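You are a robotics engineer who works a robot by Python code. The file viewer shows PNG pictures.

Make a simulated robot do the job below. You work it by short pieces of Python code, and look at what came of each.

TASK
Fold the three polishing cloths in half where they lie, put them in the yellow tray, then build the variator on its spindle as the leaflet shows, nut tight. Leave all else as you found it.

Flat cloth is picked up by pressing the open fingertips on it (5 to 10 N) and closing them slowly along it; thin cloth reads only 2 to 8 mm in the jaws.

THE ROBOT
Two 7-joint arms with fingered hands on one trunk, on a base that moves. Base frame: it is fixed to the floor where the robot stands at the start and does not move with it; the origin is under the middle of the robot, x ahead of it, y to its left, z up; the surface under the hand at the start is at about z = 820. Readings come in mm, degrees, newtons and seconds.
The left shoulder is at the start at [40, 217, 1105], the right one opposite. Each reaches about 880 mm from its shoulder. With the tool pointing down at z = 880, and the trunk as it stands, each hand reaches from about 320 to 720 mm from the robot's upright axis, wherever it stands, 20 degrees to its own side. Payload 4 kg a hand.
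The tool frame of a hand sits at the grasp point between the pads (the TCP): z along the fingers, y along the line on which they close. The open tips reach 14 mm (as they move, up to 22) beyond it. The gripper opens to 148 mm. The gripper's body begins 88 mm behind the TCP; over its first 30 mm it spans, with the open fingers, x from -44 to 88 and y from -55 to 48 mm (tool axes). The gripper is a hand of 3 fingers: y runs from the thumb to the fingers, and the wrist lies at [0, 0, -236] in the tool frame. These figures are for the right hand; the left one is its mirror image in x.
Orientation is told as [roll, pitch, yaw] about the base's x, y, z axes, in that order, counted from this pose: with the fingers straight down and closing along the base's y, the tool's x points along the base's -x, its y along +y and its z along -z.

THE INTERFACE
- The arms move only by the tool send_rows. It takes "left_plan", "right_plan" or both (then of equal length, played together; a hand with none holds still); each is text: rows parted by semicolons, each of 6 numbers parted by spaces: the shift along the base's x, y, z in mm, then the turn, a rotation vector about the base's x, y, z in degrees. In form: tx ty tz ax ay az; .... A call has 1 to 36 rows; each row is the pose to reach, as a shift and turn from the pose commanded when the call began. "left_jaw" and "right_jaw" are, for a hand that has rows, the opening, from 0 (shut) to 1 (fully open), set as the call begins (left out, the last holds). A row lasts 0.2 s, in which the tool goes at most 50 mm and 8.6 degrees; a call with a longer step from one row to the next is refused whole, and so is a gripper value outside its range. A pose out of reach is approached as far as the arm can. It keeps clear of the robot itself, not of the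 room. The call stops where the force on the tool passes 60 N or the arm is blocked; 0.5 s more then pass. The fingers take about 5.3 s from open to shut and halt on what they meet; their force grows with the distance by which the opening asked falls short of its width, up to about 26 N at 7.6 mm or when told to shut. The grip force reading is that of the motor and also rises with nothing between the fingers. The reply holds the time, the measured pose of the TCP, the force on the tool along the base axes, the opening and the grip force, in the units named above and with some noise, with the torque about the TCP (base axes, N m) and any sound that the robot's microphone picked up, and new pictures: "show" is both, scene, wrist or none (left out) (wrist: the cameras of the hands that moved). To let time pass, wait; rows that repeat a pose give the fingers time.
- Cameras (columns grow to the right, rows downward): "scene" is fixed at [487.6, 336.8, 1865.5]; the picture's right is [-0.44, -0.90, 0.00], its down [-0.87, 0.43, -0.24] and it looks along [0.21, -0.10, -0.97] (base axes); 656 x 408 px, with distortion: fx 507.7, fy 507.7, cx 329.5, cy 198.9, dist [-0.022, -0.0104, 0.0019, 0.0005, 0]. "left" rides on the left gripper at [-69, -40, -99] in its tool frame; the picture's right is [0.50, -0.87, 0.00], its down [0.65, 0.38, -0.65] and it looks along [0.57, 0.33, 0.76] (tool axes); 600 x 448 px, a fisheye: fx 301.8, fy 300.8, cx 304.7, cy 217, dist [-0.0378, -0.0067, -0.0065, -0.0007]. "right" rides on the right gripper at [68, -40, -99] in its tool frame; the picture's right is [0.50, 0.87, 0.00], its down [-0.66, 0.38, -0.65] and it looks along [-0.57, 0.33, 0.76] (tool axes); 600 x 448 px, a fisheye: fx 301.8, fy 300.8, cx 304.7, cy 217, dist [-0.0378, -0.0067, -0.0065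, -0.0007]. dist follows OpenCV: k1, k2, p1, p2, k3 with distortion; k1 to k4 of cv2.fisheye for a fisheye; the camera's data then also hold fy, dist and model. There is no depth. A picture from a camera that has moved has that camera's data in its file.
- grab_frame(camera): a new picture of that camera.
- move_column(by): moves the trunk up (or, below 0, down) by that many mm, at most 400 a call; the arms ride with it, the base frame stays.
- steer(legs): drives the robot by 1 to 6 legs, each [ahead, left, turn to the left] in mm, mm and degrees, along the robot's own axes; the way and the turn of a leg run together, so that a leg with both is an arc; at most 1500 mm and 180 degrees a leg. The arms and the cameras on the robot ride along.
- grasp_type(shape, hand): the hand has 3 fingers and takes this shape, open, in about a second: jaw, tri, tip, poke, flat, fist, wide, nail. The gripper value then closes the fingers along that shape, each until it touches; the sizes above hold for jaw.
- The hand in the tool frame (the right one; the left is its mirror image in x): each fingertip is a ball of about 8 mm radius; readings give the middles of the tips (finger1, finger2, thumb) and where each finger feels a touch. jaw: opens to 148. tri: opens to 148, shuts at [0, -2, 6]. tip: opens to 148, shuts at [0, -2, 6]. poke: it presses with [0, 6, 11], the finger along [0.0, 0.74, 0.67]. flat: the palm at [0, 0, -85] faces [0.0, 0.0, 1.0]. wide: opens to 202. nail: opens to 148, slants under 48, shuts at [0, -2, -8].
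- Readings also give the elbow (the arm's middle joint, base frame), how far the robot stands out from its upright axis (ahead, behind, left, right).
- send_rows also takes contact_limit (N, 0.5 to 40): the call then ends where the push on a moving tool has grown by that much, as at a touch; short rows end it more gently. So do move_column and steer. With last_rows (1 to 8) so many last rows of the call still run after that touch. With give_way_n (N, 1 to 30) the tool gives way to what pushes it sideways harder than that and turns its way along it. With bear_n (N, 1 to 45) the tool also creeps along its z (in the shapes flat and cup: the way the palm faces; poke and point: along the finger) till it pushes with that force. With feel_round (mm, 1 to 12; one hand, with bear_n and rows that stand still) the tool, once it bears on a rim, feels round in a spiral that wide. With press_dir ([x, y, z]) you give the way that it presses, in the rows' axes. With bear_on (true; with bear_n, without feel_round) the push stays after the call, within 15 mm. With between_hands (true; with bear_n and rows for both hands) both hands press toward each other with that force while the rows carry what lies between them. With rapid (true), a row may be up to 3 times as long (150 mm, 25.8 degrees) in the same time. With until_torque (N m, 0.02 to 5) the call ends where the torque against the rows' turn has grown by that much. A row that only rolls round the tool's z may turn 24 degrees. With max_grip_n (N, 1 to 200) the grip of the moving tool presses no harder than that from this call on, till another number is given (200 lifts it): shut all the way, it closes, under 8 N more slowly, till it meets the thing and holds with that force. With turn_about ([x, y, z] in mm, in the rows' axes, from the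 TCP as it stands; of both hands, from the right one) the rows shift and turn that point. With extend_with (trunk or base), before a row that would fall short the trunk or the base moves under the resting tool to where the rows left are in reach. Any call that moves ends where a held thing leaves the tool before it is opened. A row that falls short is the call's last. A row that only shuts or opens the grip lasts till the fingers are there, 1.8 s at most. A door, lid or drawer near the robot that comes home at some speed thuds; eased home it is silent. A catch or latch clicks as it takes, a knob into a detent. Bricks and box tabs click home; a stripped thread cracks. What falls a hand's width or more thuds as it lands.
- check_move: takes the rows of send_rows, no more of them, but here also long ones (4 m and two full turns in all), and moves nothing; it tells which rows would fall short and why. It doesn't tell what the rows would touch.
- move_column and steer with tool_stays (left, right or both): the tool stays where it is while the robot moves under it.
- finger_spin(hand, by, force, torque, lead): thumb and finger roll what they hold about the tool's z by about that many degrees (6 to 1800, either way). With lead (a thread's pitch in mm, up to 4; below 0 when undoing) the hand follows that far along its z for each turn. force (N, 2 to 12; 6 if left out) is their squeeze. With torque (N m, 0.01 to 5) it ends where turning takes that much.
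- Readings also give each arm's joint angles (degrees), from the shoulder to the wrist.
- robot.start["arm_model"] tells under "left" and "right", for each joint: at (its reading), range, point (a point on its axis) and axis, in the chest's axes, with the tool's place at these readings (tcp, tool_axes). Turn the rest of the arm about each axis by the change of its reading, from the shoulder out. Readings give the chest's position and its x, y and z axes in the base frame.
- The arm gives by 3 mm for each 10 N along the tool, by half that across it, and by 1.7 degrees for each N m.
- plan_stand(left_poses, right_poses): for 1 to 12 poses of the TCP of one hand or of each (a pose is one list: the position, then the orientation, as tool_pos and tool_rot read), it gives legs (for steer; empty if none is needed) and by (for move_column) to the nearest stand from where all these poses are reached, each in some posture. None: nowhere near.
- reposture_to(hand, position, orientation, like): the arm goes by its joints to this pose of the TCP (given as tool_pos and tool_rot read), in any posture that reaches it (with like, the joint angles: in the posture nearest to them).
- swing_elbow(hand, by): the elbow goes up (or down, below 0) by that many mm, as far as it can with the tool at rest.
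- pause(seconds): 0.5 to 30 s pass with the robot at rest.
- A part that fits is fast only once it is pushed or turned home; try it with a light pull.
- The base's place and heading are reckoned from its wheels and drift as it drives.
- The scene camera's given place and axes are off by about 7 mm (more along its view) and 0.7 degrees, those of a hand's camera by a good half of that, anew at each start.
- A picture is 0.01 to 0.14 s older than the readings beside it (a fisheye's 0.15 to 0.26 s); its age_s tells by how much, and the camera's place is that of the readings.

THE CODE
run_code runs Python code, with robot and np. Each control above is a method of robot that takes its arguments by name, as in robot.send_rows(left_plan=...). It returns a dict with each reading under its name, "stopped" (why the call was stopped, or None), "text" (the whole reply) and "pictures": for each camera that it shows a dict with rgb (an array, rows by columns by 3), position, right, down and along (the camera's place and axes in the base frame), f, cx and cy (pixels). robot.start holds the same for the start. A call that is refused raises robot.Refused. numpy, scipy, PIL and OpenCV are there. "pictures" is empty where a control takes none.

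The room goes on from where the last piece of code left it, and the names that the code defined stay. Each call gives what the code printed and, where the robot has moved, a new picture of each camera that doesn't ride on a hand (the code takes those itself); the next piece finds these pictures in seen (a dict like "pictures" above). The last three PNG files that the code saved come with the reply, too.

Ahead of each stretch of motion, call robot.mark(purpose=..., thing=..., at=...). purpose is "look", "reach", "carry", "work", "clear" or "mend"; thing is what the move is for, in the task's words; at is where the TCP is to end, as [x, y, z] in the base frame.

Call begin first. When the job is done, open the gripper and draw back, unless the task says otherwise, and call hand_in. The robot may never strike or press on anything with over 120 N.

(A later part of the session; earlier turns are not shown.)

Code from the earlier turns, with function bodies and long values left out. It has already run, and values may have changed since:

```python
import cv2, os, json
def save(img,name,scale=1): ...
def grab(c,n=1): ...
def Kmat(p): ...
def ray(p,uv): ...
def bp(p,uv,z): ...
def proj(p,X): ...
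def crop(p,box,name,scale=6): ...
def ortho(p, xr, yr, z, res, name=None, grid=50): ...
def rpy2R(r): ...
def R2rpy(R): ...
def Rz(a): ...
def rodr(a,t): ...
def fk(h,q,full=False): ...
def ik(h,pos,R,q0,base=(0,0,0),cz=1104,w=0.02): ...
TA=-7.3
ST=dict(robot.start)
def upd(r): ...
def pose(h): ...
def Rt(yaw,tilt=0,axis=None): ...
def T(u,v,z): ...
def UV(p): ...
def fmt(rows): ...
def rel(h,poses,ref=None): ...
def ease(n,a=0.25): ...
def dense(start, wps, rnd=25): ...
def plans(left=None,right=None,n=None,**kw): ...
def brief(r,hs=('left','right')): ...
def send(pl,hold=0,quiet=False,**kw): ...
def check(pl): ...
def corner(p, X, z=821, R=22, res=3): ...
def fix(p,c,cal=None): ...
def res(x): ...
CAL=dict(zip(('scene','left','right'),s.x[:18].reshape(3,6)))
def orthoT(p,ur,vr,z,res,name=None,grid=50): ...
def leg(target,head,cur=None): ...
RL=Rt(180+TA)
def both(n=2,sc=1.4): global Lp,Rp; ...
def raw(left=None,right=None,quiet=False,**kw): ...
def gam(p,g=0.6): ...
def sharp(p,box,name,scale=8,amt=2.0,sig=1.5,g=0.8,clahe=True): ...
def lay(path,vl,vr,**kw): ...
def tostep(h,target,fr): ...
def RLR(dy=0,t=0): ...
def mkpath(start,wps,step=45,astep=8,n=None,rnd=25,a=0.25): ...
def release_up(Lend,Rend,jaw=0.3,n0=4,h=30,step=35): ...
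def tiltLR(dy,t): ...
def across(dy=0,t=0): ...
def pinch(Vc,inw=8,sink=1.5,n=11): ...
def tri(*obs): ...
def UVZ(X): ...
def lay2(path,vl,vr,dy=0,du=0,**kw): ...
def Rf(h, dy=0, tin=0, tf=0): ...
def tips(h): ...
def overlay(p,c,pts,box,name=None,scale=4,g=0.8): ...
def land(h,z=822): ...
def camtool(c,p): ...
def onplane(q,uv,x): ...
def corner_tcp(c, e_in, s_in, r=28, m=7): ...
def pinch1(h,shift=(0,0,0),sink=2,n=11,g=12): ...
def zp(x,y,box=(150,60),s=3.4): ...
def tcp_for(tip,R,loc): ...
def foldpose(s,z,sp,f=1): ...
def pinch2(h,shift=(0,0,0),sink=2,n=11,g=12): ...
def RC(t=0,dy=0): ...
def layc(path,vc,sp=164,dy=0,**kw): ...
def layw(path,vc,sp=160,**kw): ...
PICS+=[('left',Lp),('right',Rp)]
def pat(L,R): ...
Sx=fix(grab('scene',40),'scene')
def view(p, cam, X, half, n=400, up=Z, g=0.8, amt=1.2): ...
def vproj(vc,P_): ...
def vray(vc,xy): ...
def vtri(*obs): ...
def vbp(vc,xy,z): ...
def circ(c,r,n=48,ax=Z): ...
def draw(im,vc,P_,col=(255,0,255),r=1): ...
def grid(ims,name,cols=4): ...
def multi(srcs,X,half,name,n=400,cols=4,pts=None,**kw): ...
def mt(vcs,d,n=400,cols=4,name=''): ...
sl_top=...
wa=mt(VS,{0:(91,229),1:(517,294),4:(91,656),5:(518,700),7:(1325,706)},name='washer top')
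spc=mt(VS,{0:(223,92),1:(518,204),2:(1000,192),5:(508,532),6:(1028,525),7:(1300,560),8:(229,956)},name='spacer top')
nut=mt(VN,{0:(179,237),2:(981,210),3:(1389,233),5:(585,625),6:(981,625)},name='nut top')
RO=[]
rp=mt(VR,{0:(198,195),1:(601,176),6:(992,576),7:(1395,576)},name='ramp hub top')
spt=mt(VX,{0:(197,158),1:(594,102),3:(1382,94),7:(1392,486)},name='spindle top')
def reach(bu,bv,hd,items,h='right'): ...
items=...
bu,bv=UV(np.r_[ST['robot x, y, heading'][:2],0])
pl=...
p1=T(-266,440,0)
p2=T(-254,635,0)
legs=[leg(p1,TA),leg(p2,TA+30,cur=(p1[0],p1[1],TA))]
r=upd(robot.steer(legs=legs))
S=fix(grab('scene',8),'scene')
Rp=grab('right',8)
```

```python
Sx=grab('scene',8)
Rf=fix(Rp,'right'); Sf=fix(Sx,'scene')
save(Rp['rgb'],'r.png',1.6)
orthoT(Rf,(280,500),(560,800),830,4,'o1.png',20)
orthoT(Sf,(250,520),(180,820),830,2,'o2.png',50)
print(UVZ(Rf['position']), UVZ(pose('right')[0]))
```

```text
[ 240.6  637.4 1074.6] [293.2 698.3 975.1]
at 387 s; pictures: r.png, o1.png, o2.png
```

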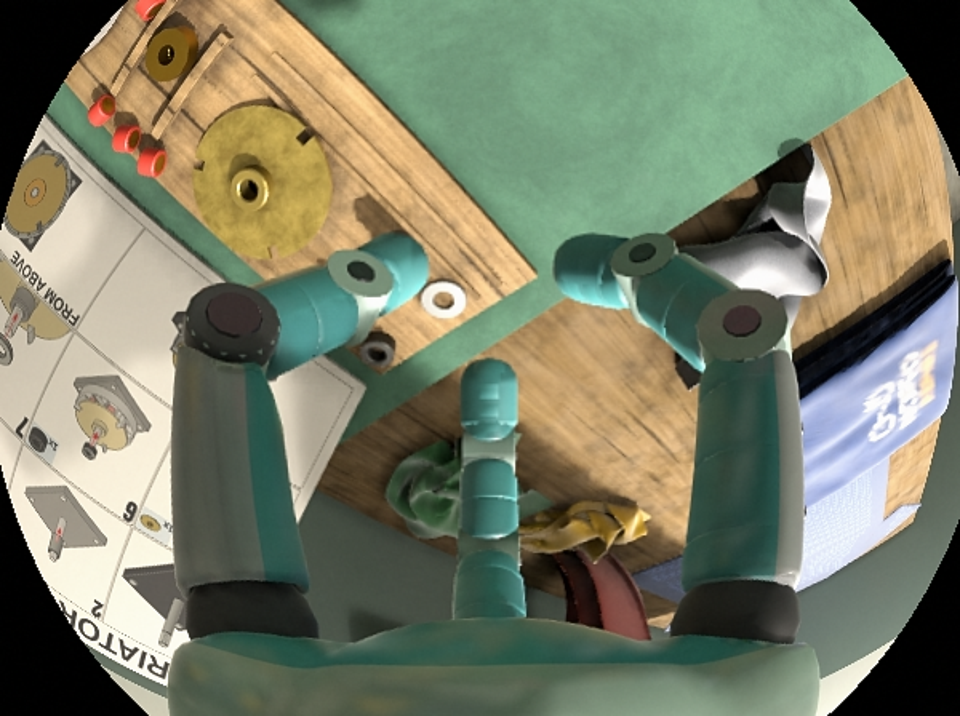

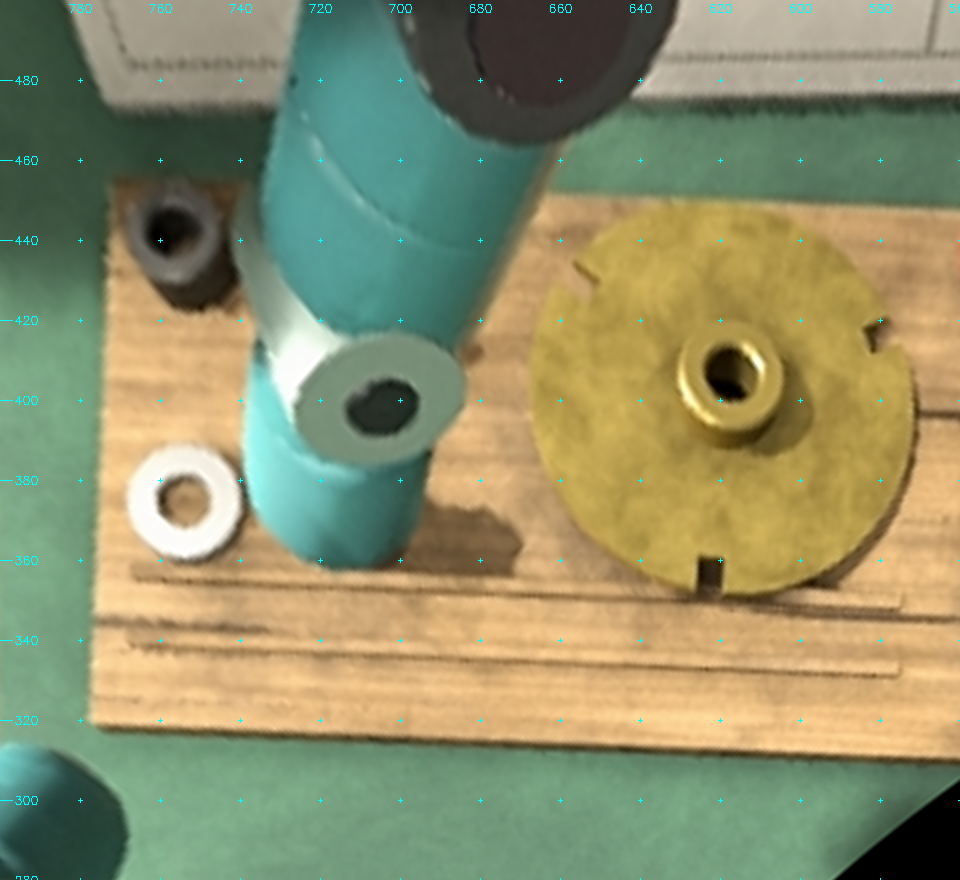

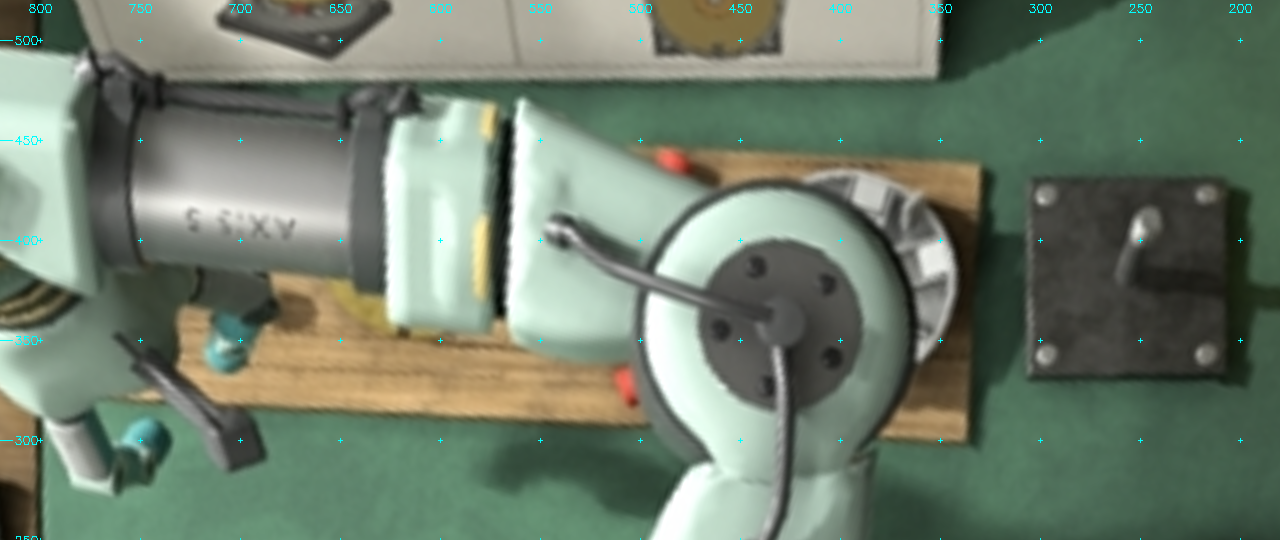

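```python
feats={'wa':wa,'spc':spc,'rp':rp,'nut':nut}
for i,x in enumerate(RO): feats['ro%d'%i]=x
for k,x in feats.items(): print(k,UVZ(x))
ims=[];VC={}
for k in ['wa','spc','rp','nut','ro2','ro3','ro4','ro1']:
    im,vc=view(Rp,'right',feats[k],28,400)
    draw(im,vc,np.array([feats[k]]),r=3)
    ims.append(im);VC[k]=vc
grid(ims,'m.png',4)
```

```text
wa [378.2 749.  829.5]
spc [439.6 747.6 836.5]
rp [398.2 612.9 844.2]
nut [369.7 515.8 842. ]
ro0 [326.4 503.  838.1]
ro1 [354.3 476.6 836.5]
ro2 [434.3 484.9 834.8]
ro3 [436.9 517.5 835.1]
ro4 [437.1 545.3 835.2]
ro5 [421.1 695.7 835.4]
at 387 s; pictures: m.png
```

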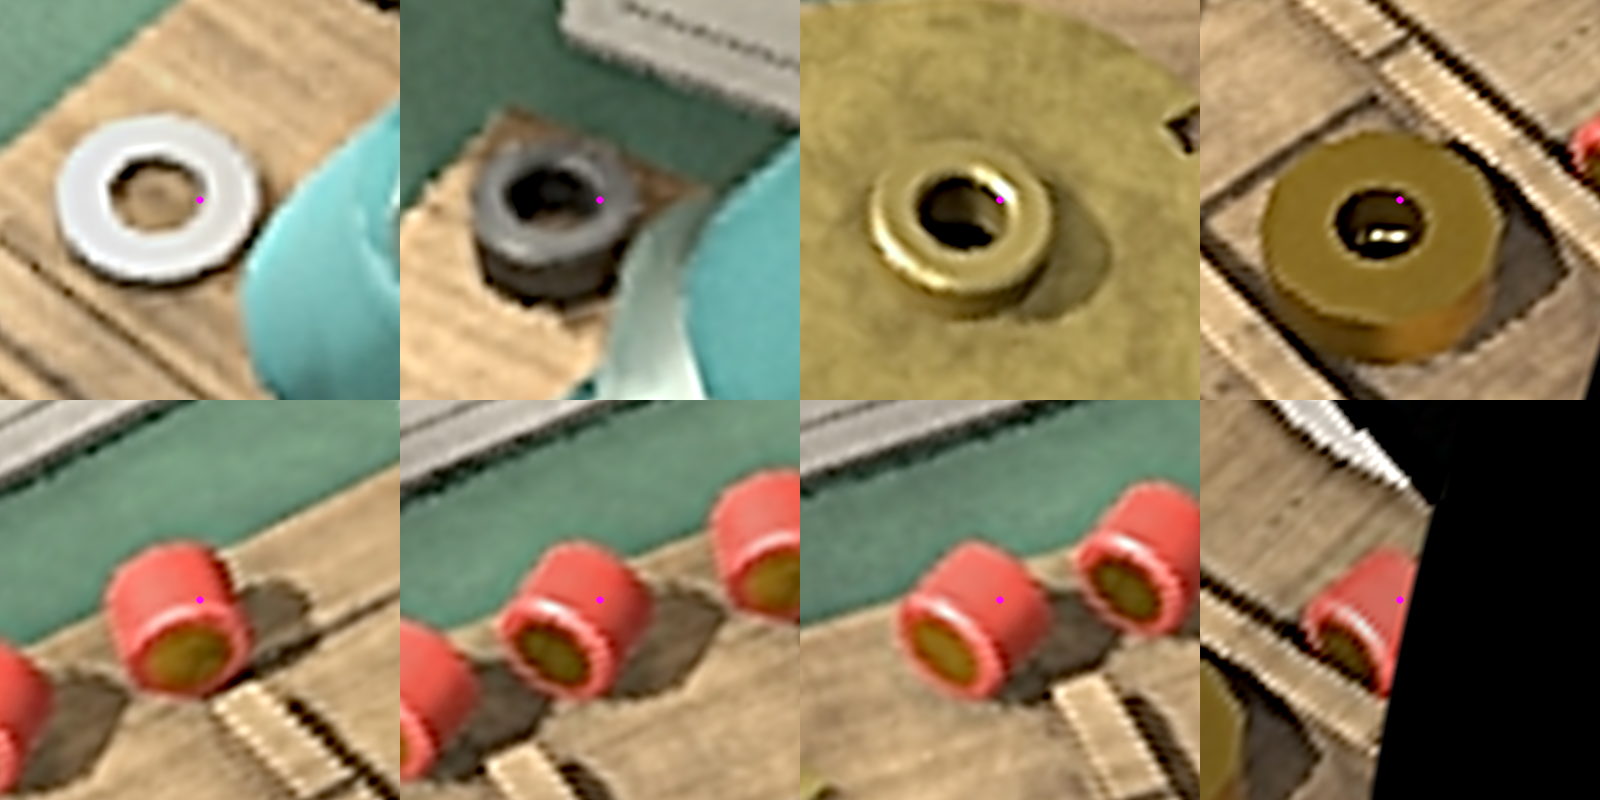

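```python
m={'wa':(158,195),'spc':(155,197),'rp':(162,212),'nut':(181,225),'ro2':(179,220),'ro3':(177,222),'ro4':(174,222)}
for k,xy in m.items():
    X=vbp(VC[k],xy,feats[k][2]); print(k,UVZ(X),np.round(UVZ(X)-UVZ(feats[k]),1))
print(pose('right')); print(tips('right'))
print(ST['right_fingertips'],ST['right_joint angles'])
print(UVZ(sl_top))
```

```text
wa [375.2 754.  829.5] [-3.  5.  0.]
spc [437.  753.3 836.5] [-2.6  5.7  0. ]
rp [396.9 618.4 844.2] [-1.3  5.5  0. ]
nut [368.2 520.7 842. ] [-1.5  4.9  0. ]
ro2 [432.9 489.7 834.8] [-1.4  4.8  0. ]
ro3 [434.9 522.4 835.1] [-2.   4.9  0. ]
ro4 [434.7 550.3 835.2] [-2.4  5.   0. ]
(array([785.2, 603.4, 975.1]), array([[-9.78507495e-01, -2.06204185e-01,  1.70781949e-03],
       [-2.06203871e-01,  9.78508985e-01,  3.59894014e-04],
       [-1.74532837e-03,  0.00000000e+00, -9.99998477e-01]]))
[[758.35029626 612.04936229 968.8572489 ]
 [806.72912421 622.03998778 969.34346751]
 [790.77255197 575.55057105 969.29948524]]
[[24.5, 14.0, 6.2], [-24.9, 13.8, 5.8], [0.3, -28.4, 5.8]] [102.1, 40.3, -88.3, 97.5, -121.5, 121.3, 116.6]
[371.7 704.4 857.5]
at 387 s; pictures: none, as the robot has not moved
```

```python
DR=np.array([-2.2,5.2,0])
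def Tv(a): return T(a[0],a[1],a[2])
sl=UVZ(sl_top)+np.array([-2.7,5.2,0])
R20=Rt(TA+19)
robot.mark(purpose='reach',thing='sleeve',at=list(map(float,T(sl[0],sl[1],847))))
pl=plans(right=[(T(sl[0]-8,sl[1],925),R20),(T(sl[0],sl[1],890),R20)],step=25)
r=send(pl,right_jaw=44/148)
Ra=grab('right',6)
save(Ra['rgb'],'r.png',1.6)
vcs=multi([('right',Ra)],Tv(sl),30,'m.png',n=700,cols=1,pts=np.array([Tv(sl)]))
```

```text
t 388.4 stopped None
  right [861.8, 604.8, 890.1] [-0.1, 0.0, 12.0] F [0.8, -0.7, 0.0] T [0.14, 0.14, 0.01] open 43.4 grip 0.1 q [93.1, 36.6, -91.0, 80.1, -124.0, 111.1, 107.6]
  extra {"right joints allow a turn about the tool's z of": [80.0, -280.0]}
at 388 s; pictures: scene, r.png, m.png
```

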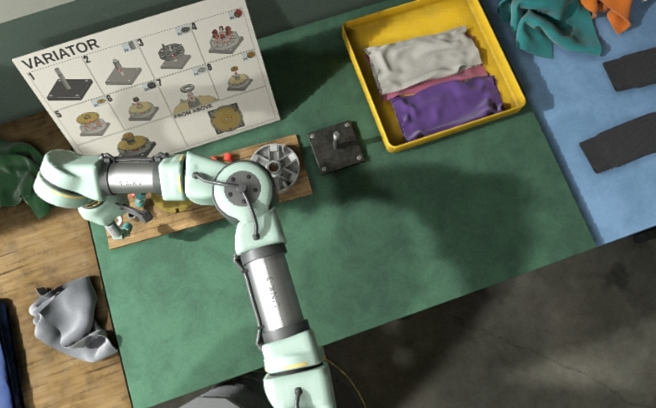

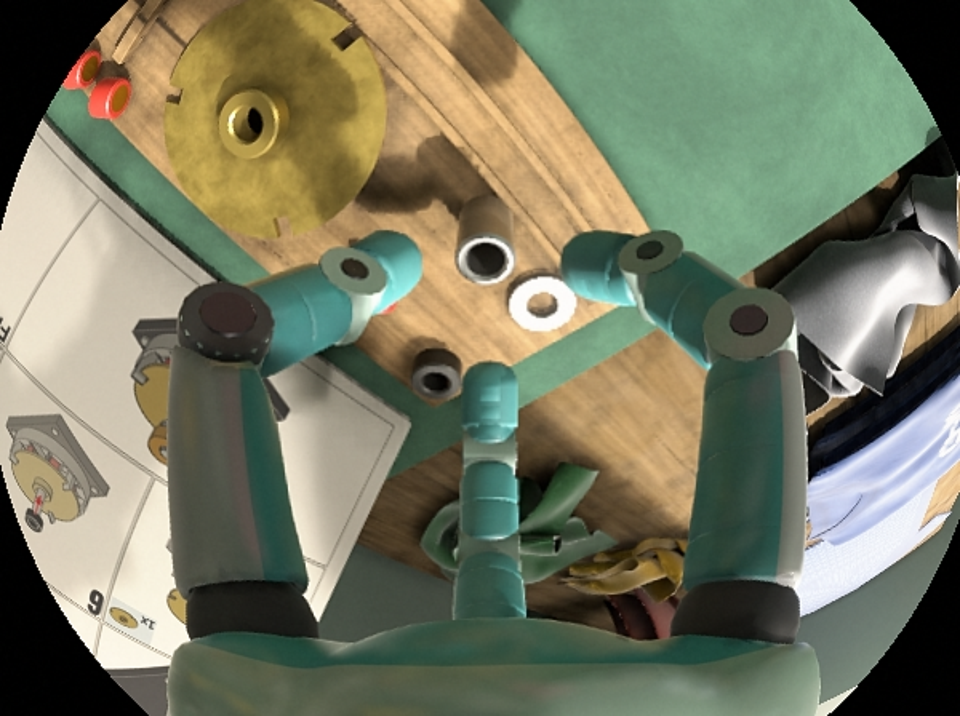

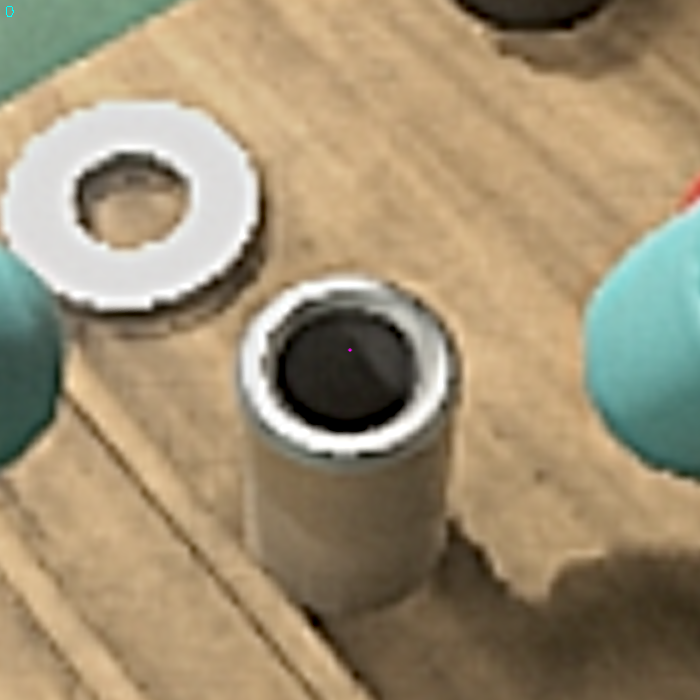

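```python
X=vbp(vcs[0],(349,364),857.5); print(UVZ(X))
ims=[];VA={}
for k in ['wa','spc','rp']:
    im,vc=view(Ra,'right',feats[k]+T(*DR)-T(0,0,0),22,400); ims.append(im);VA[k]=vc
im,vc=view(Ra,'right',X,22,400)
draw(im,vc,circ(X,9.25));draw(im,vc,circ(X,6));draw(im,vc,circ(X-[0,0,30],9.25),(0,255,255)); ims.append(im)
tp=tips('right'); cam=fix(Ra,'right')['position']
for t in tp:
    im,vc=view(Ra,'right',t,16,400); a=(t-cam)/np.linalg.norm(t-cam)
    draw(im,vc,circ(t,8,48,a)); ims.append(im)
grid(ims,'m.png',4)
```

```text
[368.  708.5 857.5]
at 388 s; pictures: m.png
```

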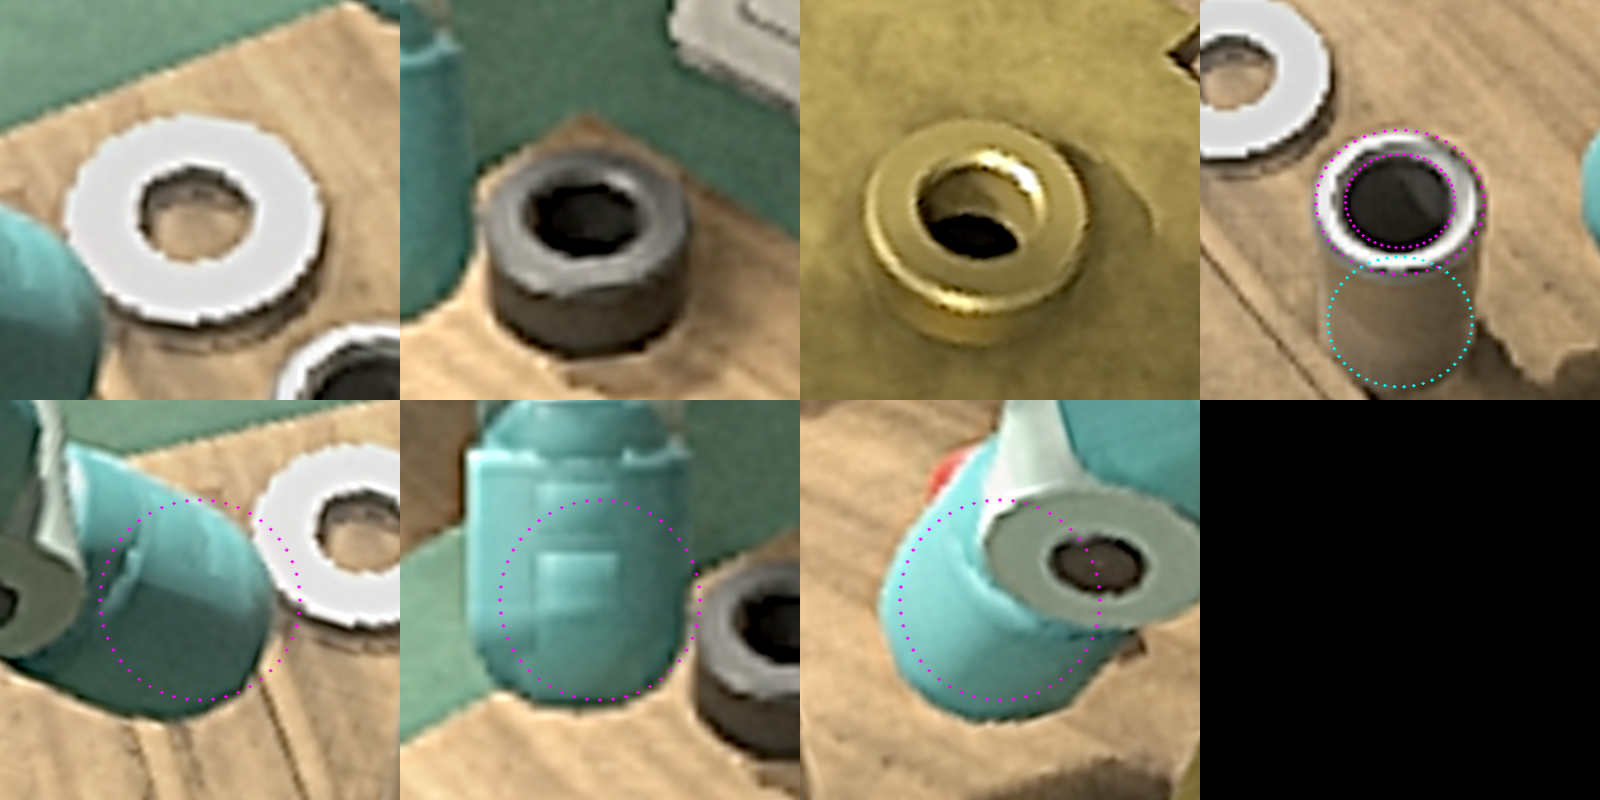

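```python
OBS=[]  # (picture, name, ray pixel) for later calibration
def vpix(p,vc,xy,z=850):
    X=vbp(vc,xy,z); return np.ravel(proj(fix(p,'right'),X))
for k,xy in {'wa':(158,195),'spc':(155,197),'rp':(162,212),'nut':(181,225)}.items(): OBS.append((Rp,k,vpix(Rp,VC[k],xy)))
for k,xy in {'wa':(195,214),'spc':(185,216),'rp':(178,210)}.items(): OBS.append((Ra,k,vpix(Ra,VA[k],xy)))
print([ (k,np.round(x,1)) for p,k,x in OBS])
sg=np.array([369.2,707.8])
pl=plans(right=[(T(sg[0],sg[1],868),R20),(T(sg[0],sg[1],849),R20)],step=15)
r=send(pl,right_jaw=32/148)
if not r['stopped']:
    Rb=grab('right',4)
    save(Rb['rgb'][120:300,200:420],'r.png',4)
```

```text
[('wa', array([276.6, 187.4])), ('spc', array([234.8, 221.2])), ('rp', array([154.9, 118.7])), ('nut', array([103.6,  33.8])), ('wa', array([338.4, 190.5])), ('spc', array([272.1, 238.9])), ('rp', array([154.1,  77.4]))]
t 389.6 stopped None
  right [861.7, 603.9, 849.2] [-0.1, 0.0, 11.4] F [0.4, -0.3, 0.1] T [0.06, 0.06, 0.01] open 32.1 grip 0.0 q [88.4, 36.7, -90.5, 80.2, -125.3, 107.0, 110.2]
  extra {"right joints allow a turn about the tool's z of": [80.0, -290.0]}
at 390 s; pictures: scene, r.png
```

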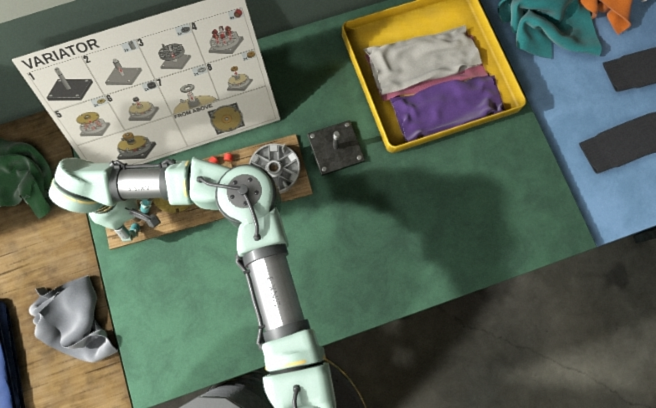

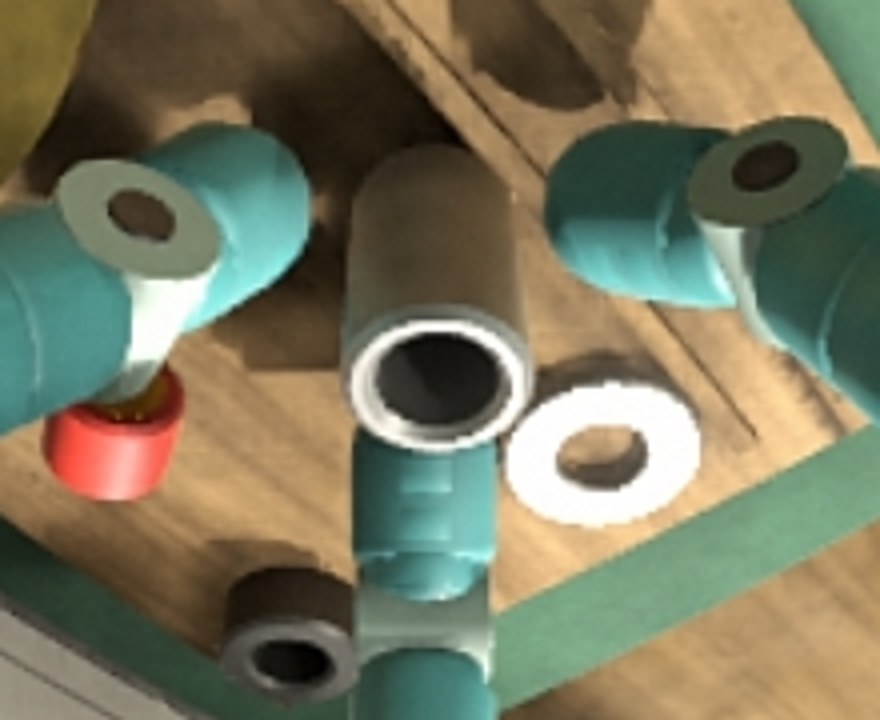

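```python
r=raw(right=[(-0.4,0.6,0),(-0.4,0.6,0),(-0.4,0.6,0)],right_jaw=0,max_grip_n=15)
print(r.get('right_touch'),r['right_fingertips'])
Rc=grab('right',4)
save(Rc['rgb'][120:300,200:420],'r.png',4)
```

```text
t 391.1 stopped None
  right [861.3, 604.1, 848.6] [-0.1, 0.0, 11.5] F [0.5, -0.7, 0.0] T [0.13, 0.01, 0.0] open 16.8 grip 10.7 q [88.4, 36.7, -90.5, 80.4, -125.3, 107.0, 110.3]
  extra {'left_mean force': [2.65, 4.26, 2.12], 'right_mean force': [0.62, -0.41, -0.03], 'right_touch': [[7.3, 4.9, 5.0], [-8.8, 4.4, 5.9], [-1.6, -9.8, 5.3]], "right joints allow a turn about the tool's z of": [80.0, -290.0]}
[[7.3, 4.9, 5.0], [-8.8, 4.4, 5.9], [-1.6, -9.8, 5.3]] [[13.0, 7.8, 4.9], [-13.4, 7.8, 5.3], [0.2, -14.7, 5.2]]
at 391 s; pictures: scene, r.png
```

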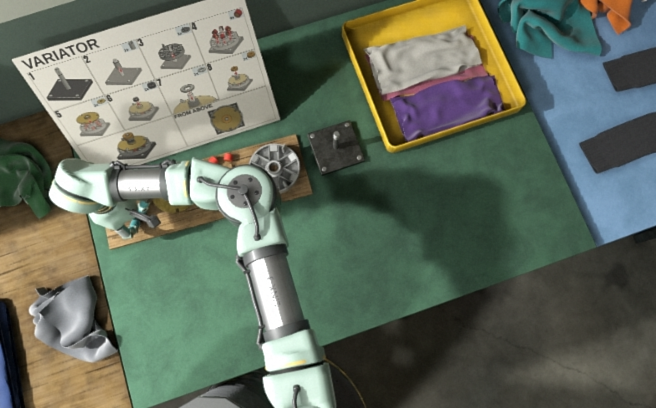

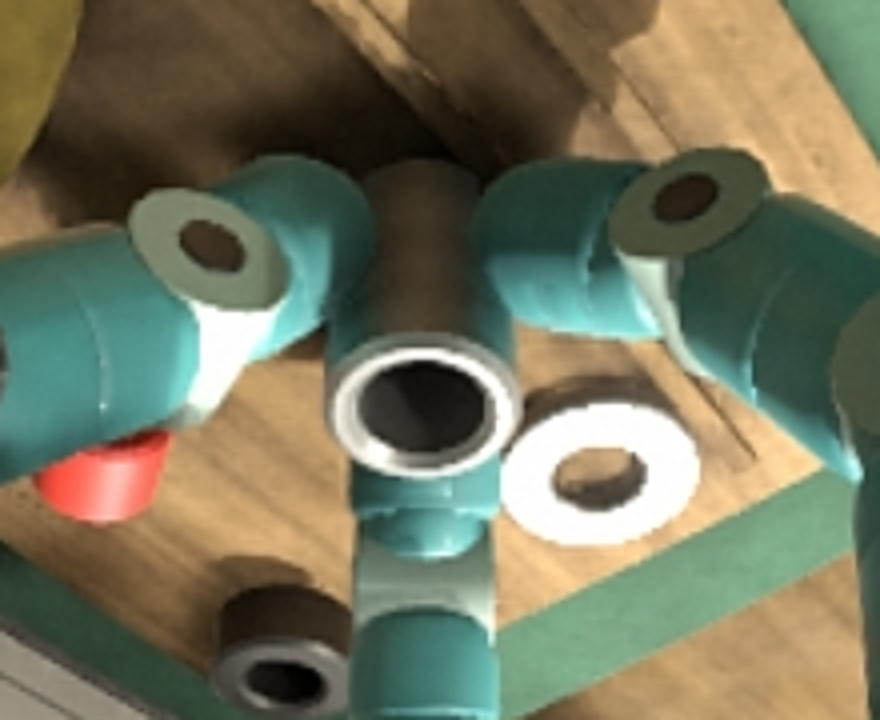

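```python
import time
def shot(n=6,cam='right'):
    time.sleep(0.5); return grab(cam,n)
Rc=shot()
sp=UVZ(spt)+np.array([-1.5,4.5,0]); print(sp)
robot.mark(purpose='carry',thing='sleeve',at=list(map(float,T(sp[0],sp[1],850))))
p0=UVZ(pose('right')[0])
pl=plans(right=[(T(p0[0],p0[1],890),R20),(T(372,640,935),R20),(T(380,385,950),R20)],step=40)
r=send(pl)
Rd0=grab('right',1)
Rd=shot()
print(Rd0['age_s'],Rd['age_s'],Rd0['position'],Rd['position'])
save(Rd['rgb'],'r.png',1.6)
save(np.clip(128+2*(Rd['rgb'].astype(float)-Rd0['rgb']),0,255).astype(np.uint8),'d.png',1)
```

```text
[384.2 261.9 905.7]
t 394.7 stopped None
  right [832.2, 281.8, 950.3] [0.2, 0.0, 11.5] F [0.8, 0.2, -0.8] T [0.0, 0.13, 0.0] open 16.0 grip 10.7 q [109.4, 76.1, -99.1, 89.8, -128.2, 123.5, 71.4]
  extra {'right_touch': [[7.6, 3.1, 5.3], [-9.1, 4.6, 6.6], [-0.6, -11.2, 5.8]], "right joints allow a turn about the tool's z of": [100.0, -250.0]}
0.213 0.213 [ 773.7  228.7 1048.9] [ 773.7  228.7 1048.9]
at 395 s; pictures: scene, r.png, d.png
```

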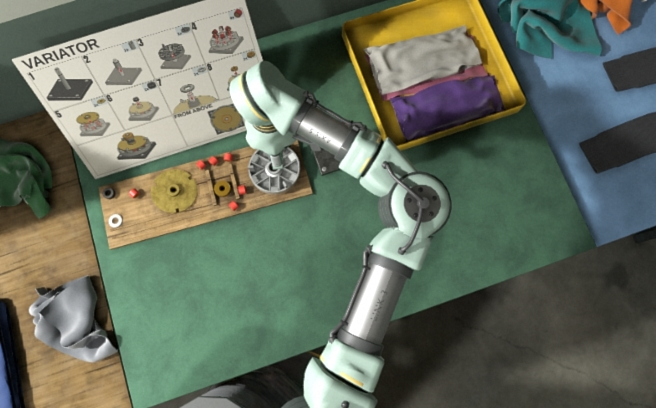

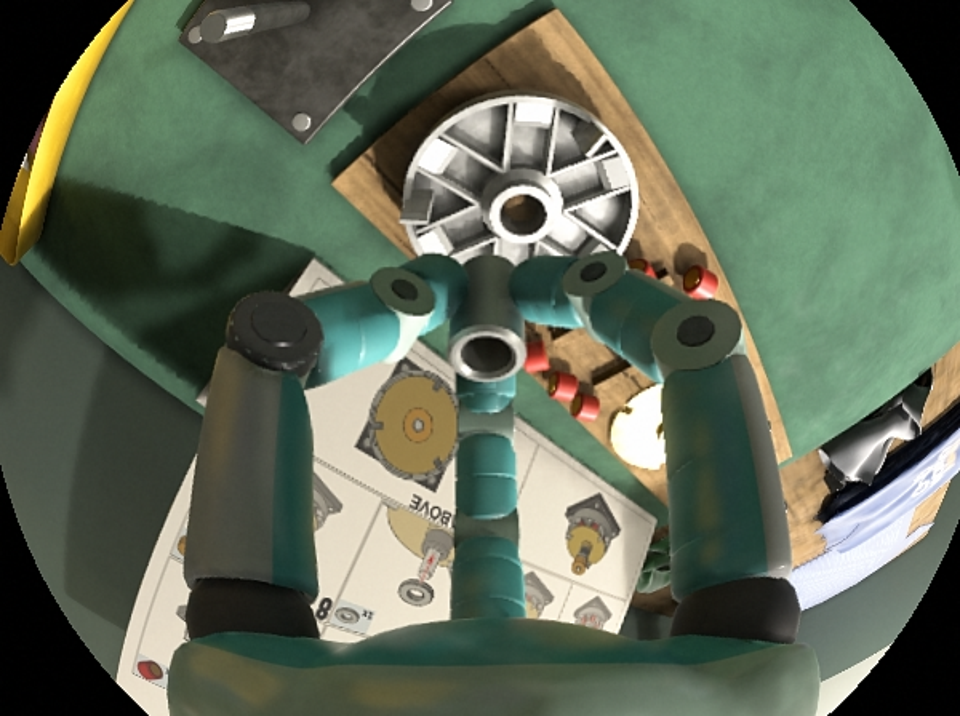

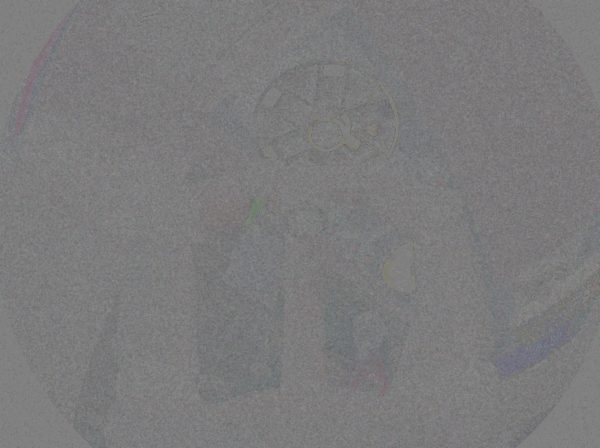

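```python
pl=plans(right=[(T(sp[0]-1,sp[1]+25,956),R20),(T(sp[0],sp[1],955),R20)],step=35)
r=send(pl)
Re=shot(8)
save(Re['rgb'],'r.png',1.6)
vcs=multi([('right',Rd),('right',Re)],Tv(sp)-[0,0,15],35,'m.png',n=700,cols=2,pts=np.array([Tv(sp)]))
```

```text
t 396.4 stopped None
  right [820.2, 159.1, 954.9] [-0.1, -0.1, 11.8] F [-0.2, 0.3, -1.1] T [-0.04, -0.04, 0.0] open 16.1 grip 10.1 q [114.7, 84.3, -101.1, 78.4, -137.6, 130.1, 47.0]
  extra {'right_touch': [[7.8, 3.7, 5.1], [-8.9, 3.9, 6.8], [-1.0, -10.0, 5.0]], "right joints allow a turn about the tool's z of": [120.0, -220.0]}
at 396 s; pictures: scene, r.png, m.png
```

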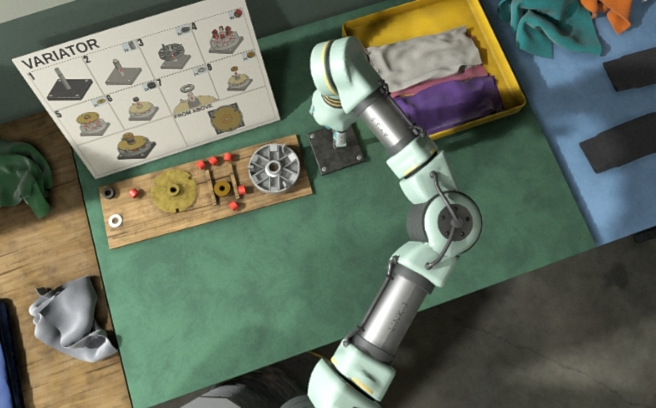

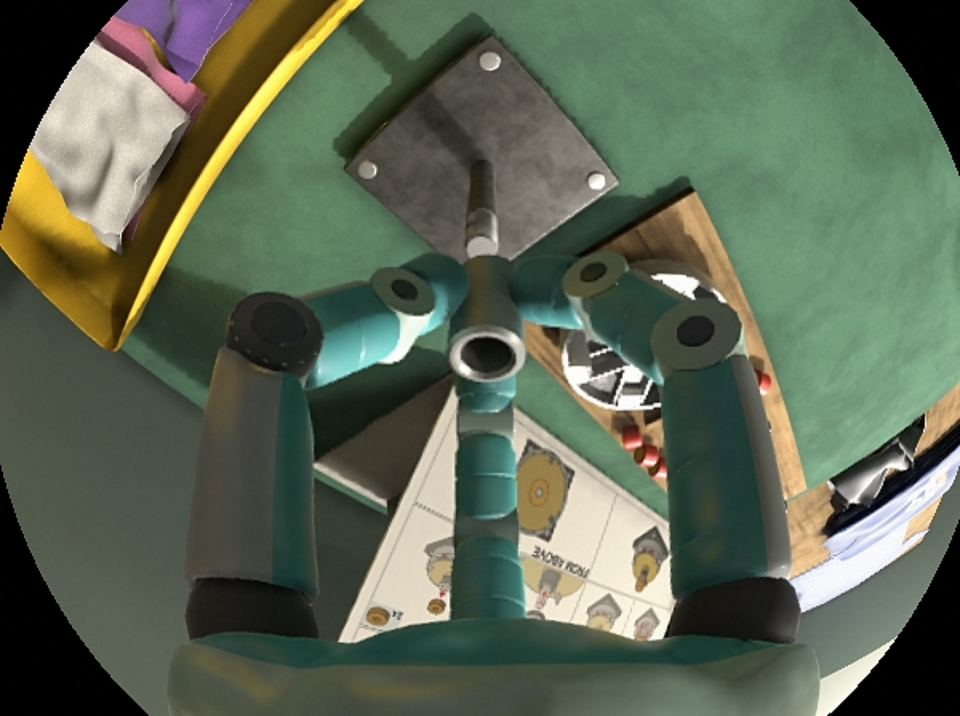

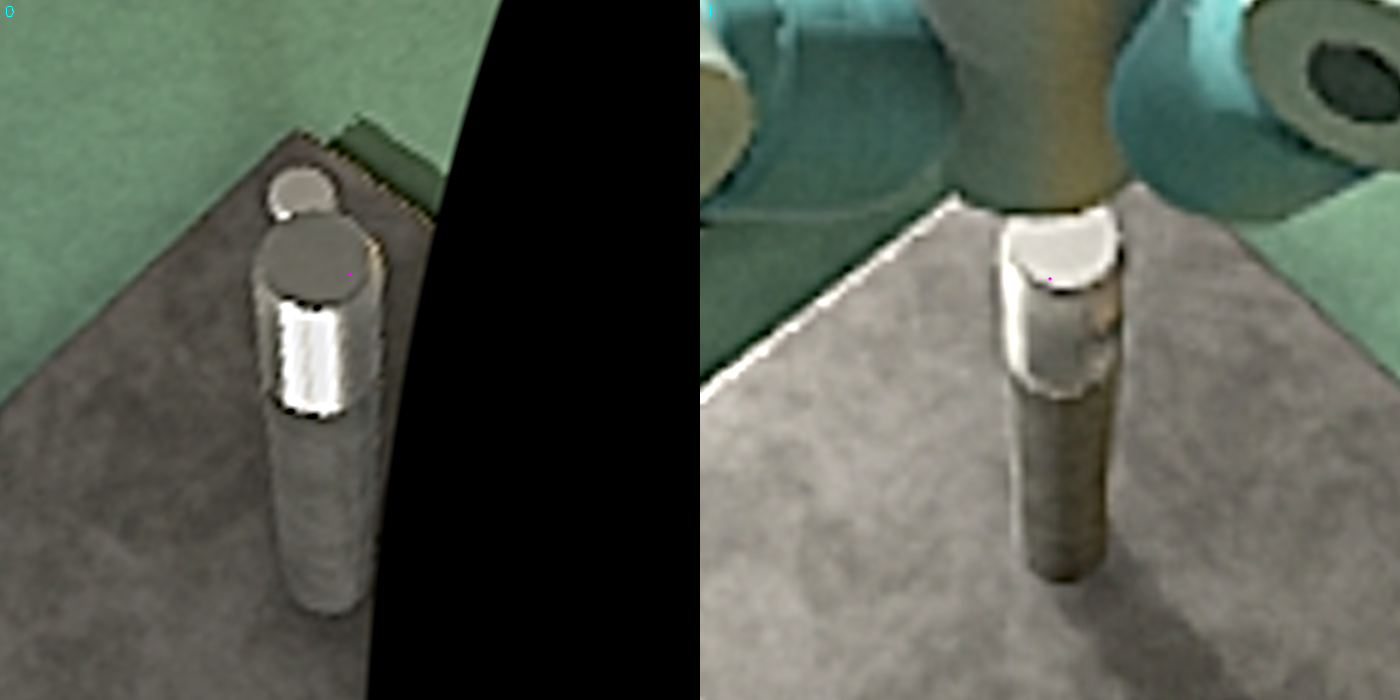

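```python
spX=vtri((vcs[0],(317,258)),(vcs[1],(363,240)))
print(spX)
OBS.append((Rd,'spt',vpix(Rd,vcs[0],(317,258)))); OBS.append((Re,'spt',vpix(Re,vcs[1],(363,240))))
Rdf=fix(Rd,'right');Ref=fix(Re,'right');Rcf=fix(Rc,'right')
G={}
G['bFL']=bp(Rdf,(301/1.6,122/1.6),830); G['bNL']=bp(Ref,(596/1.6,181/1.6),830); G['bFR']=bp(Ref,(367/1.6,170/1.6),830); G['bNR']=bp(Ref,(490/1.6,61/1.6),830)
G['hub']=bp(Rdf,(521/1.6,211/1.6),855)
G['bc']=bp(Ref,(692/1.6,190/1.6),827)
for k in G: print(k,UVZ(G[k]))
items=[(Rd,'bFL',G['bFL'],10),(Rd,'bNL',G['bNL'],10),(Rd,'bFR',G['bFR'],10),(Re,'bNL',G['bNL'],10),(Re,'bFR',G['bFR'],10),(Re,'bNR',G['bNR'],10),(Rd,'hub',G['hub'],20),
 (Rc,'wa',Tv((375.2,754,829.5)),20),(Rc,'spc',Tv((437,753.3,836.5)),18),(Rc,'slc',T(368.8,708,857),13),(Re,'sle',T(sp[0],sp[1],963.4),13),(Ra,'sla',T(368,708.5,857.5),13)]
def sheet(items,cols=4,n=400,name='m.png',g=0.8):
    ims=[];V_=[]
    for i,(p,k,X,h) in enumerate(items):
        im,vc=view(p,'right',X,h,n,g=g); im=np.ascontiguousarray(im)
        for t in range(0,n,50):
            im[t,:6]=255;im[:6,t]=255
        draw(im,vc,np.array([X]),r=1)
        cv2.putText(im,'%d %s'%(i,k),(8,n-8),cv2.FONT_HERSHEY_SIMPLEX,0.6,(0,255,255),1)
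        ims.append(im);V_.append(vc)
    grid(ims,name,cols); return V_
import cv2
V_=sheet(items)
```

```text
(array([823.03380175, 160.11156931, 907.42935604]), [0.14, 0.14])
bFL [426.6 305.  830. ]
bNL [345.9 302.4 830. ]
bFR [428.5 223.8 830. ]
bNR [347.6 222.4 830. ]
hub [375.1 404.1 855. ]
bc [305.1 339.1 827. ]
at 396 s; pictures: m.png
```

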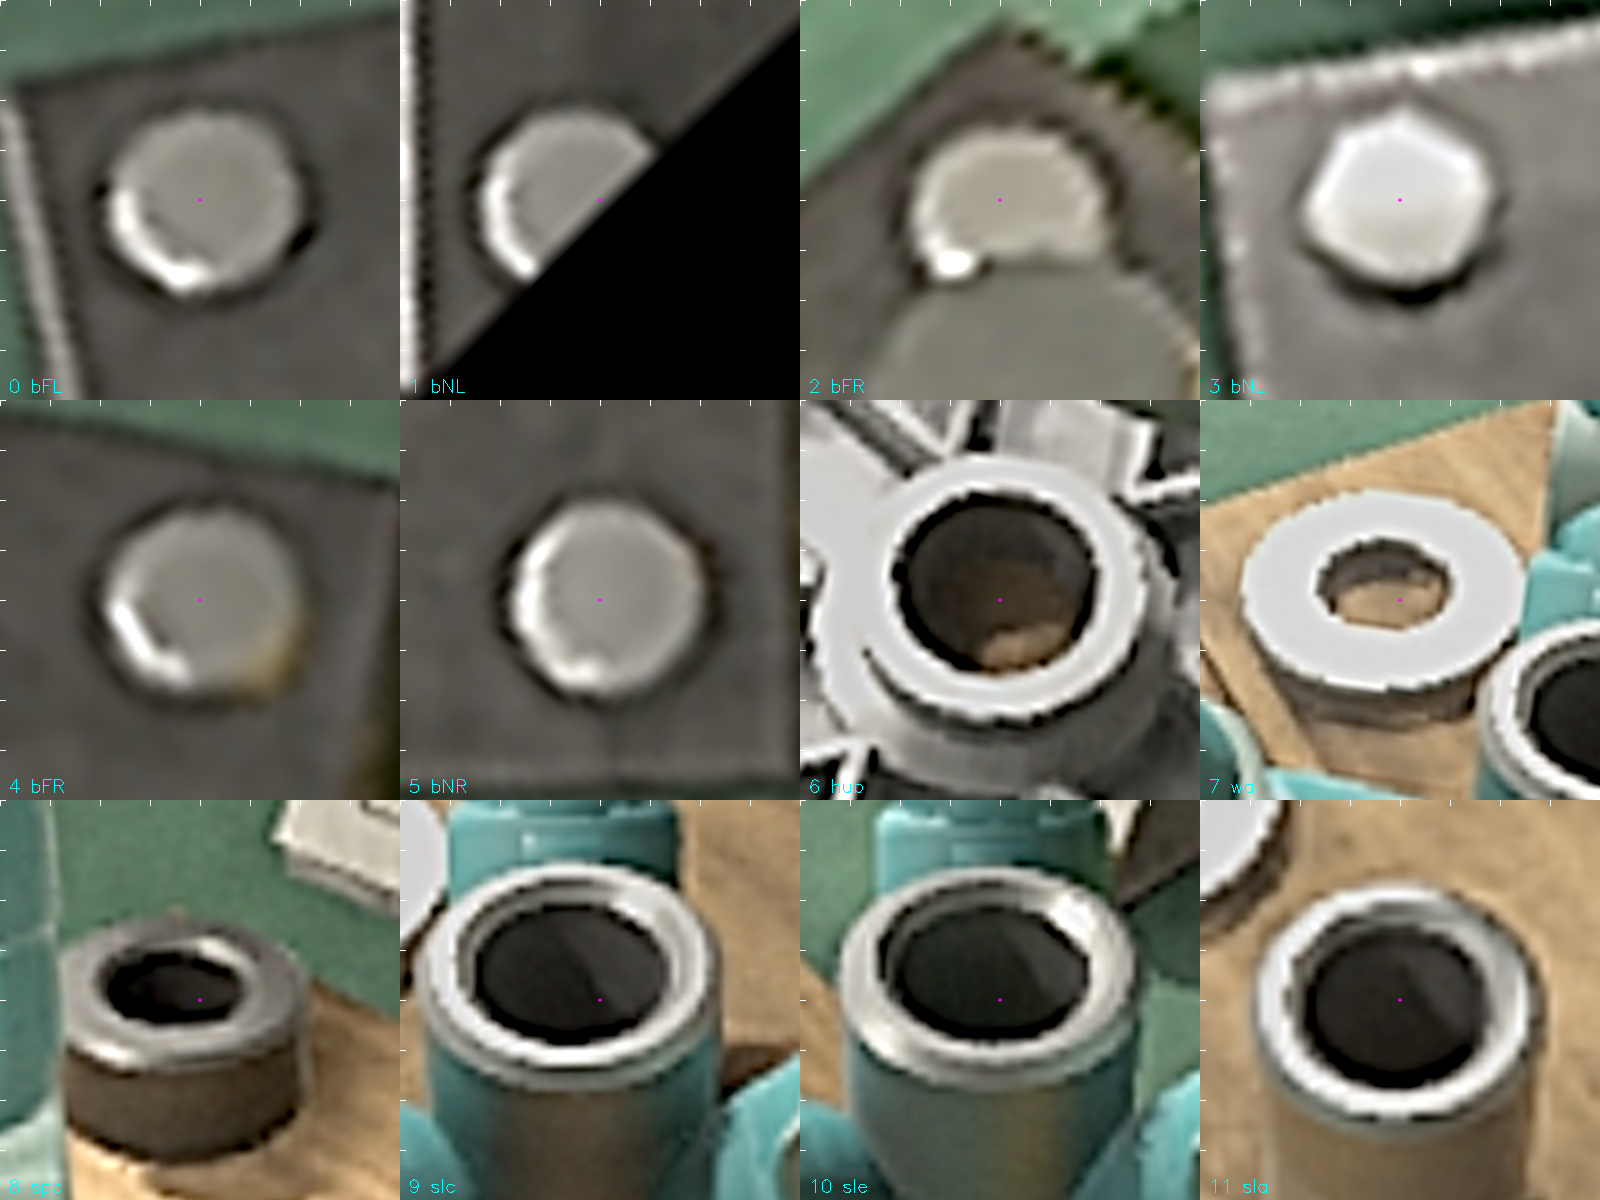

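```python
from scipy.optimize import least_squares
rd=[(204,202),(176,200),(208,213),(197,198),(205,201),(207,198),(196,183),(185,187),(175,185),(170,163),(189,167),(197,200)]
for (p,k,X,h),vc,xy in zip(items,V_,rd): OBS.append((p,k,vpix(p,vc,xy)))
print(Re['right'],Re['down'],Re['along'],Re['position'])
# nominal camera in tool frame
cP=np.array([68,-40,-99.]); 
def camR(p): return np.array([p['right'],p['down'],p['along']]).T
P_,R_=pose('right')
cRt=R_.T@camR(Re); cPt=R_.T@(np.array(Re['position'])-P_); print(np.round(cRt,3),cPt)
print(fix(Re,'right')['position'], fix(Re,'right',np.zeros(6))['position'])
```

```text
[-0.6672  0.7449 -0.0008] [0.563  0.505  0.6542] [ 0.4877  0.4361 -0.7563] [ 761.9  106.1 1053.7]
[[ 0.501 -0.656 -0.565]
 [ 0.866  0.378  0.328]
 [-0.002 -0.654  0.757]] [ 67.73371764 -40.13043596 -98.84847801]
[ 760.3125633   105.64252218 1054.50960989] [ 761.9  106.1 1053.7]
at 396 s; pictures: none, as the robot has not moved
```

```python
cR0=np.array([[0.5,np.sqrt(3)/2,0],[-0.656,0.379,-0.653],[-0.566,0.327,0.757]]).T
u_,s_,v_=np.linalg.svd(cRt); cR0=u_@v_
def toolpose(p):
    Rw=camR(p)@cR0.T; return np.array(p['position'])-Rw@cP, Rw
TOOLPT={}  # name -> (picture, tool xy)
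def BA(OBS,axisf,verbose=True,sig=0.35):
    names=sorted({k for p,k,x in OBS if k not in axisf and sum(1 for o in OBS if o[1]==k)>=2})
    zs=sorted({v[1] for v in axisf.values()})
    X0=[]
    for k in names:
        X0.append(tri(*[(fix(p,'right'),x) for p,kk,x in OBS if kk==k])[0])
    x0=np.concatenate([np.zeros(6),np.ravel(X0),np.zeros(len(zs))])
    def res(x):
        out=[];cal=x[:6]
        cache={}
        for p,k,uv in OBS:
            if id(p) not in cache: cache[id(p)]=fix(p,'right',cal)
            pf=cache[id(p)]
            if k in names: i=names.index(k); X=x[6+3*i:9+3*i]
            elif k in axisf:
                P,Rw=toolpose(p); xy,zn=axisf[k]; X=P+Rw@np.array([xy[0],xy[1],x[6+3*len(names)+zs.index(zn)]])
            else: continue
            out+=list((np.ravel(proj(pf,X))-uv)/sig)
        out+=list(cal[:3]/2.5)+list(cal[3:]/0.3)
        out+=EXTRA(x,names,zs)
        return np.array(out)
    s=least_squares(res,x0)
    C=np.linalg.inv(s.jac.T@s.jac); sd=np.sqrt(np.diag(C))
    out={k:s.x[6+3*i:9+3*i] for i,k in enumerate(names)}
    if verbose:
        print('cal',np.round(s.x[:6],2),np.round(sd[:6],2),'rms',np.sqrt(np.mean(s.fun**2)).round(2))
        for i,k in enumerate(names): print(k,UVZ(out[k]),np.round(sd[6+3*i:9+3*i],2))
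        print(zs,np.round(s.x[6+3*len(names):],2))
        print(np.round(s.fun*sig,1))
    return s.x[:6],out
def EXTRA(x,names,zs): return []
AX={'slc':((-0.07,0.3),'sl'),'sle':((-0.07,0.3),'sl')}
cal,PT=BA(OBS,AX)
print(UVZ(pose('right')[0]),UVZ(toolpose(Re)[0]),ST['right_fingertips'])
```

```text
cal [-0.6   0.86  0.76  0.11  0.68 -0.11] [0.24 2.49 2.49 0.14 0.11 0.1 ] rms 1.77
bFR [429.  223.9 827.4] [1.92 1.78 2.68]
bNL [346.5 303.8 826.8] [1.89 1.77 2.65]
rp [403.3 618.7 831.2] [2.33 1.95 3.93]
spc [428.8 747.6 843.6] [2.2  1.92 2.68]
spt [388.3 263.9 906. ] [1.86 1.73 2.54]
wa [373.1 750.3 834.2] [1.97 1.94 2.69]
['sl'] [-11.82]
[-1.4  0.5 -0.5 -0.7  1.3 -0.1  1.7  0.8  0.9  1.  -0.8  0.  -0.1  0.1
  0.1 -0.1  0.  -0.  -0.2  0.3 -0.1  0.   0.3 -0.3 -0.7 -1.  -0.5 -0.4
 -0.6 -0.2  0.6  0.2 -0.1  0.1  0.1  0.1  0.8 -0.1]
[384.3 262.  954.9] [384.6 262.  954.7] [[13.3, 7.0, 4.9], [-12.7, 6.9, 6.7], [0.7, -16.2, 4.9]]
at 396 s; pictures: none, as the robot has not moved
```

```python
OBS=[o for o in OBS if o[0] is not Ra]
def EXTRA(x,names,zs): return [(x[1]*0.757+x[2]*0.653+1.5)/1.2]
cal,PT=BA(OBS,AX)
print([(k,type(v)) for k,v in PICS.items()] if isinstance(PICS,dict) else len(PICS))
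```

```text
cal [-0.35 -0.9  -0.78 -0.1   0.53 -0.35] [0.33 1.83 2.02 0.19 0.15 0.1 ] rms 0.8
bFR [428.7 222.4 828. ] [1.09 1.09 2.69]
bNL [346.  302.1 826.9] [0.96 1.03 2.66]
spc [430.  748.6 842.3] [2.14 1.69 2.83]
spt [387.5 262.4 906.4] [0.91 0.9  2.54]
wa [372.1 749.9 834.2] [1.42 1.71 2.85]
['sl'] [-9.9]
[-0.2  0.3  0.5 -0.2 -0.   0.   0.  -0.   0.1 -0.1 -0.2  0.3 -0.1  0.1
  0.2 -0.2  0.1 -0.2 -0.3  0.1 -0.7 -0.2  0.6  0.2 -0.  -0.1 -0.1 -0.1
  0.6 -0.4  0.1]
12
at 396 s; pictures: none, as the robot has not moved
```

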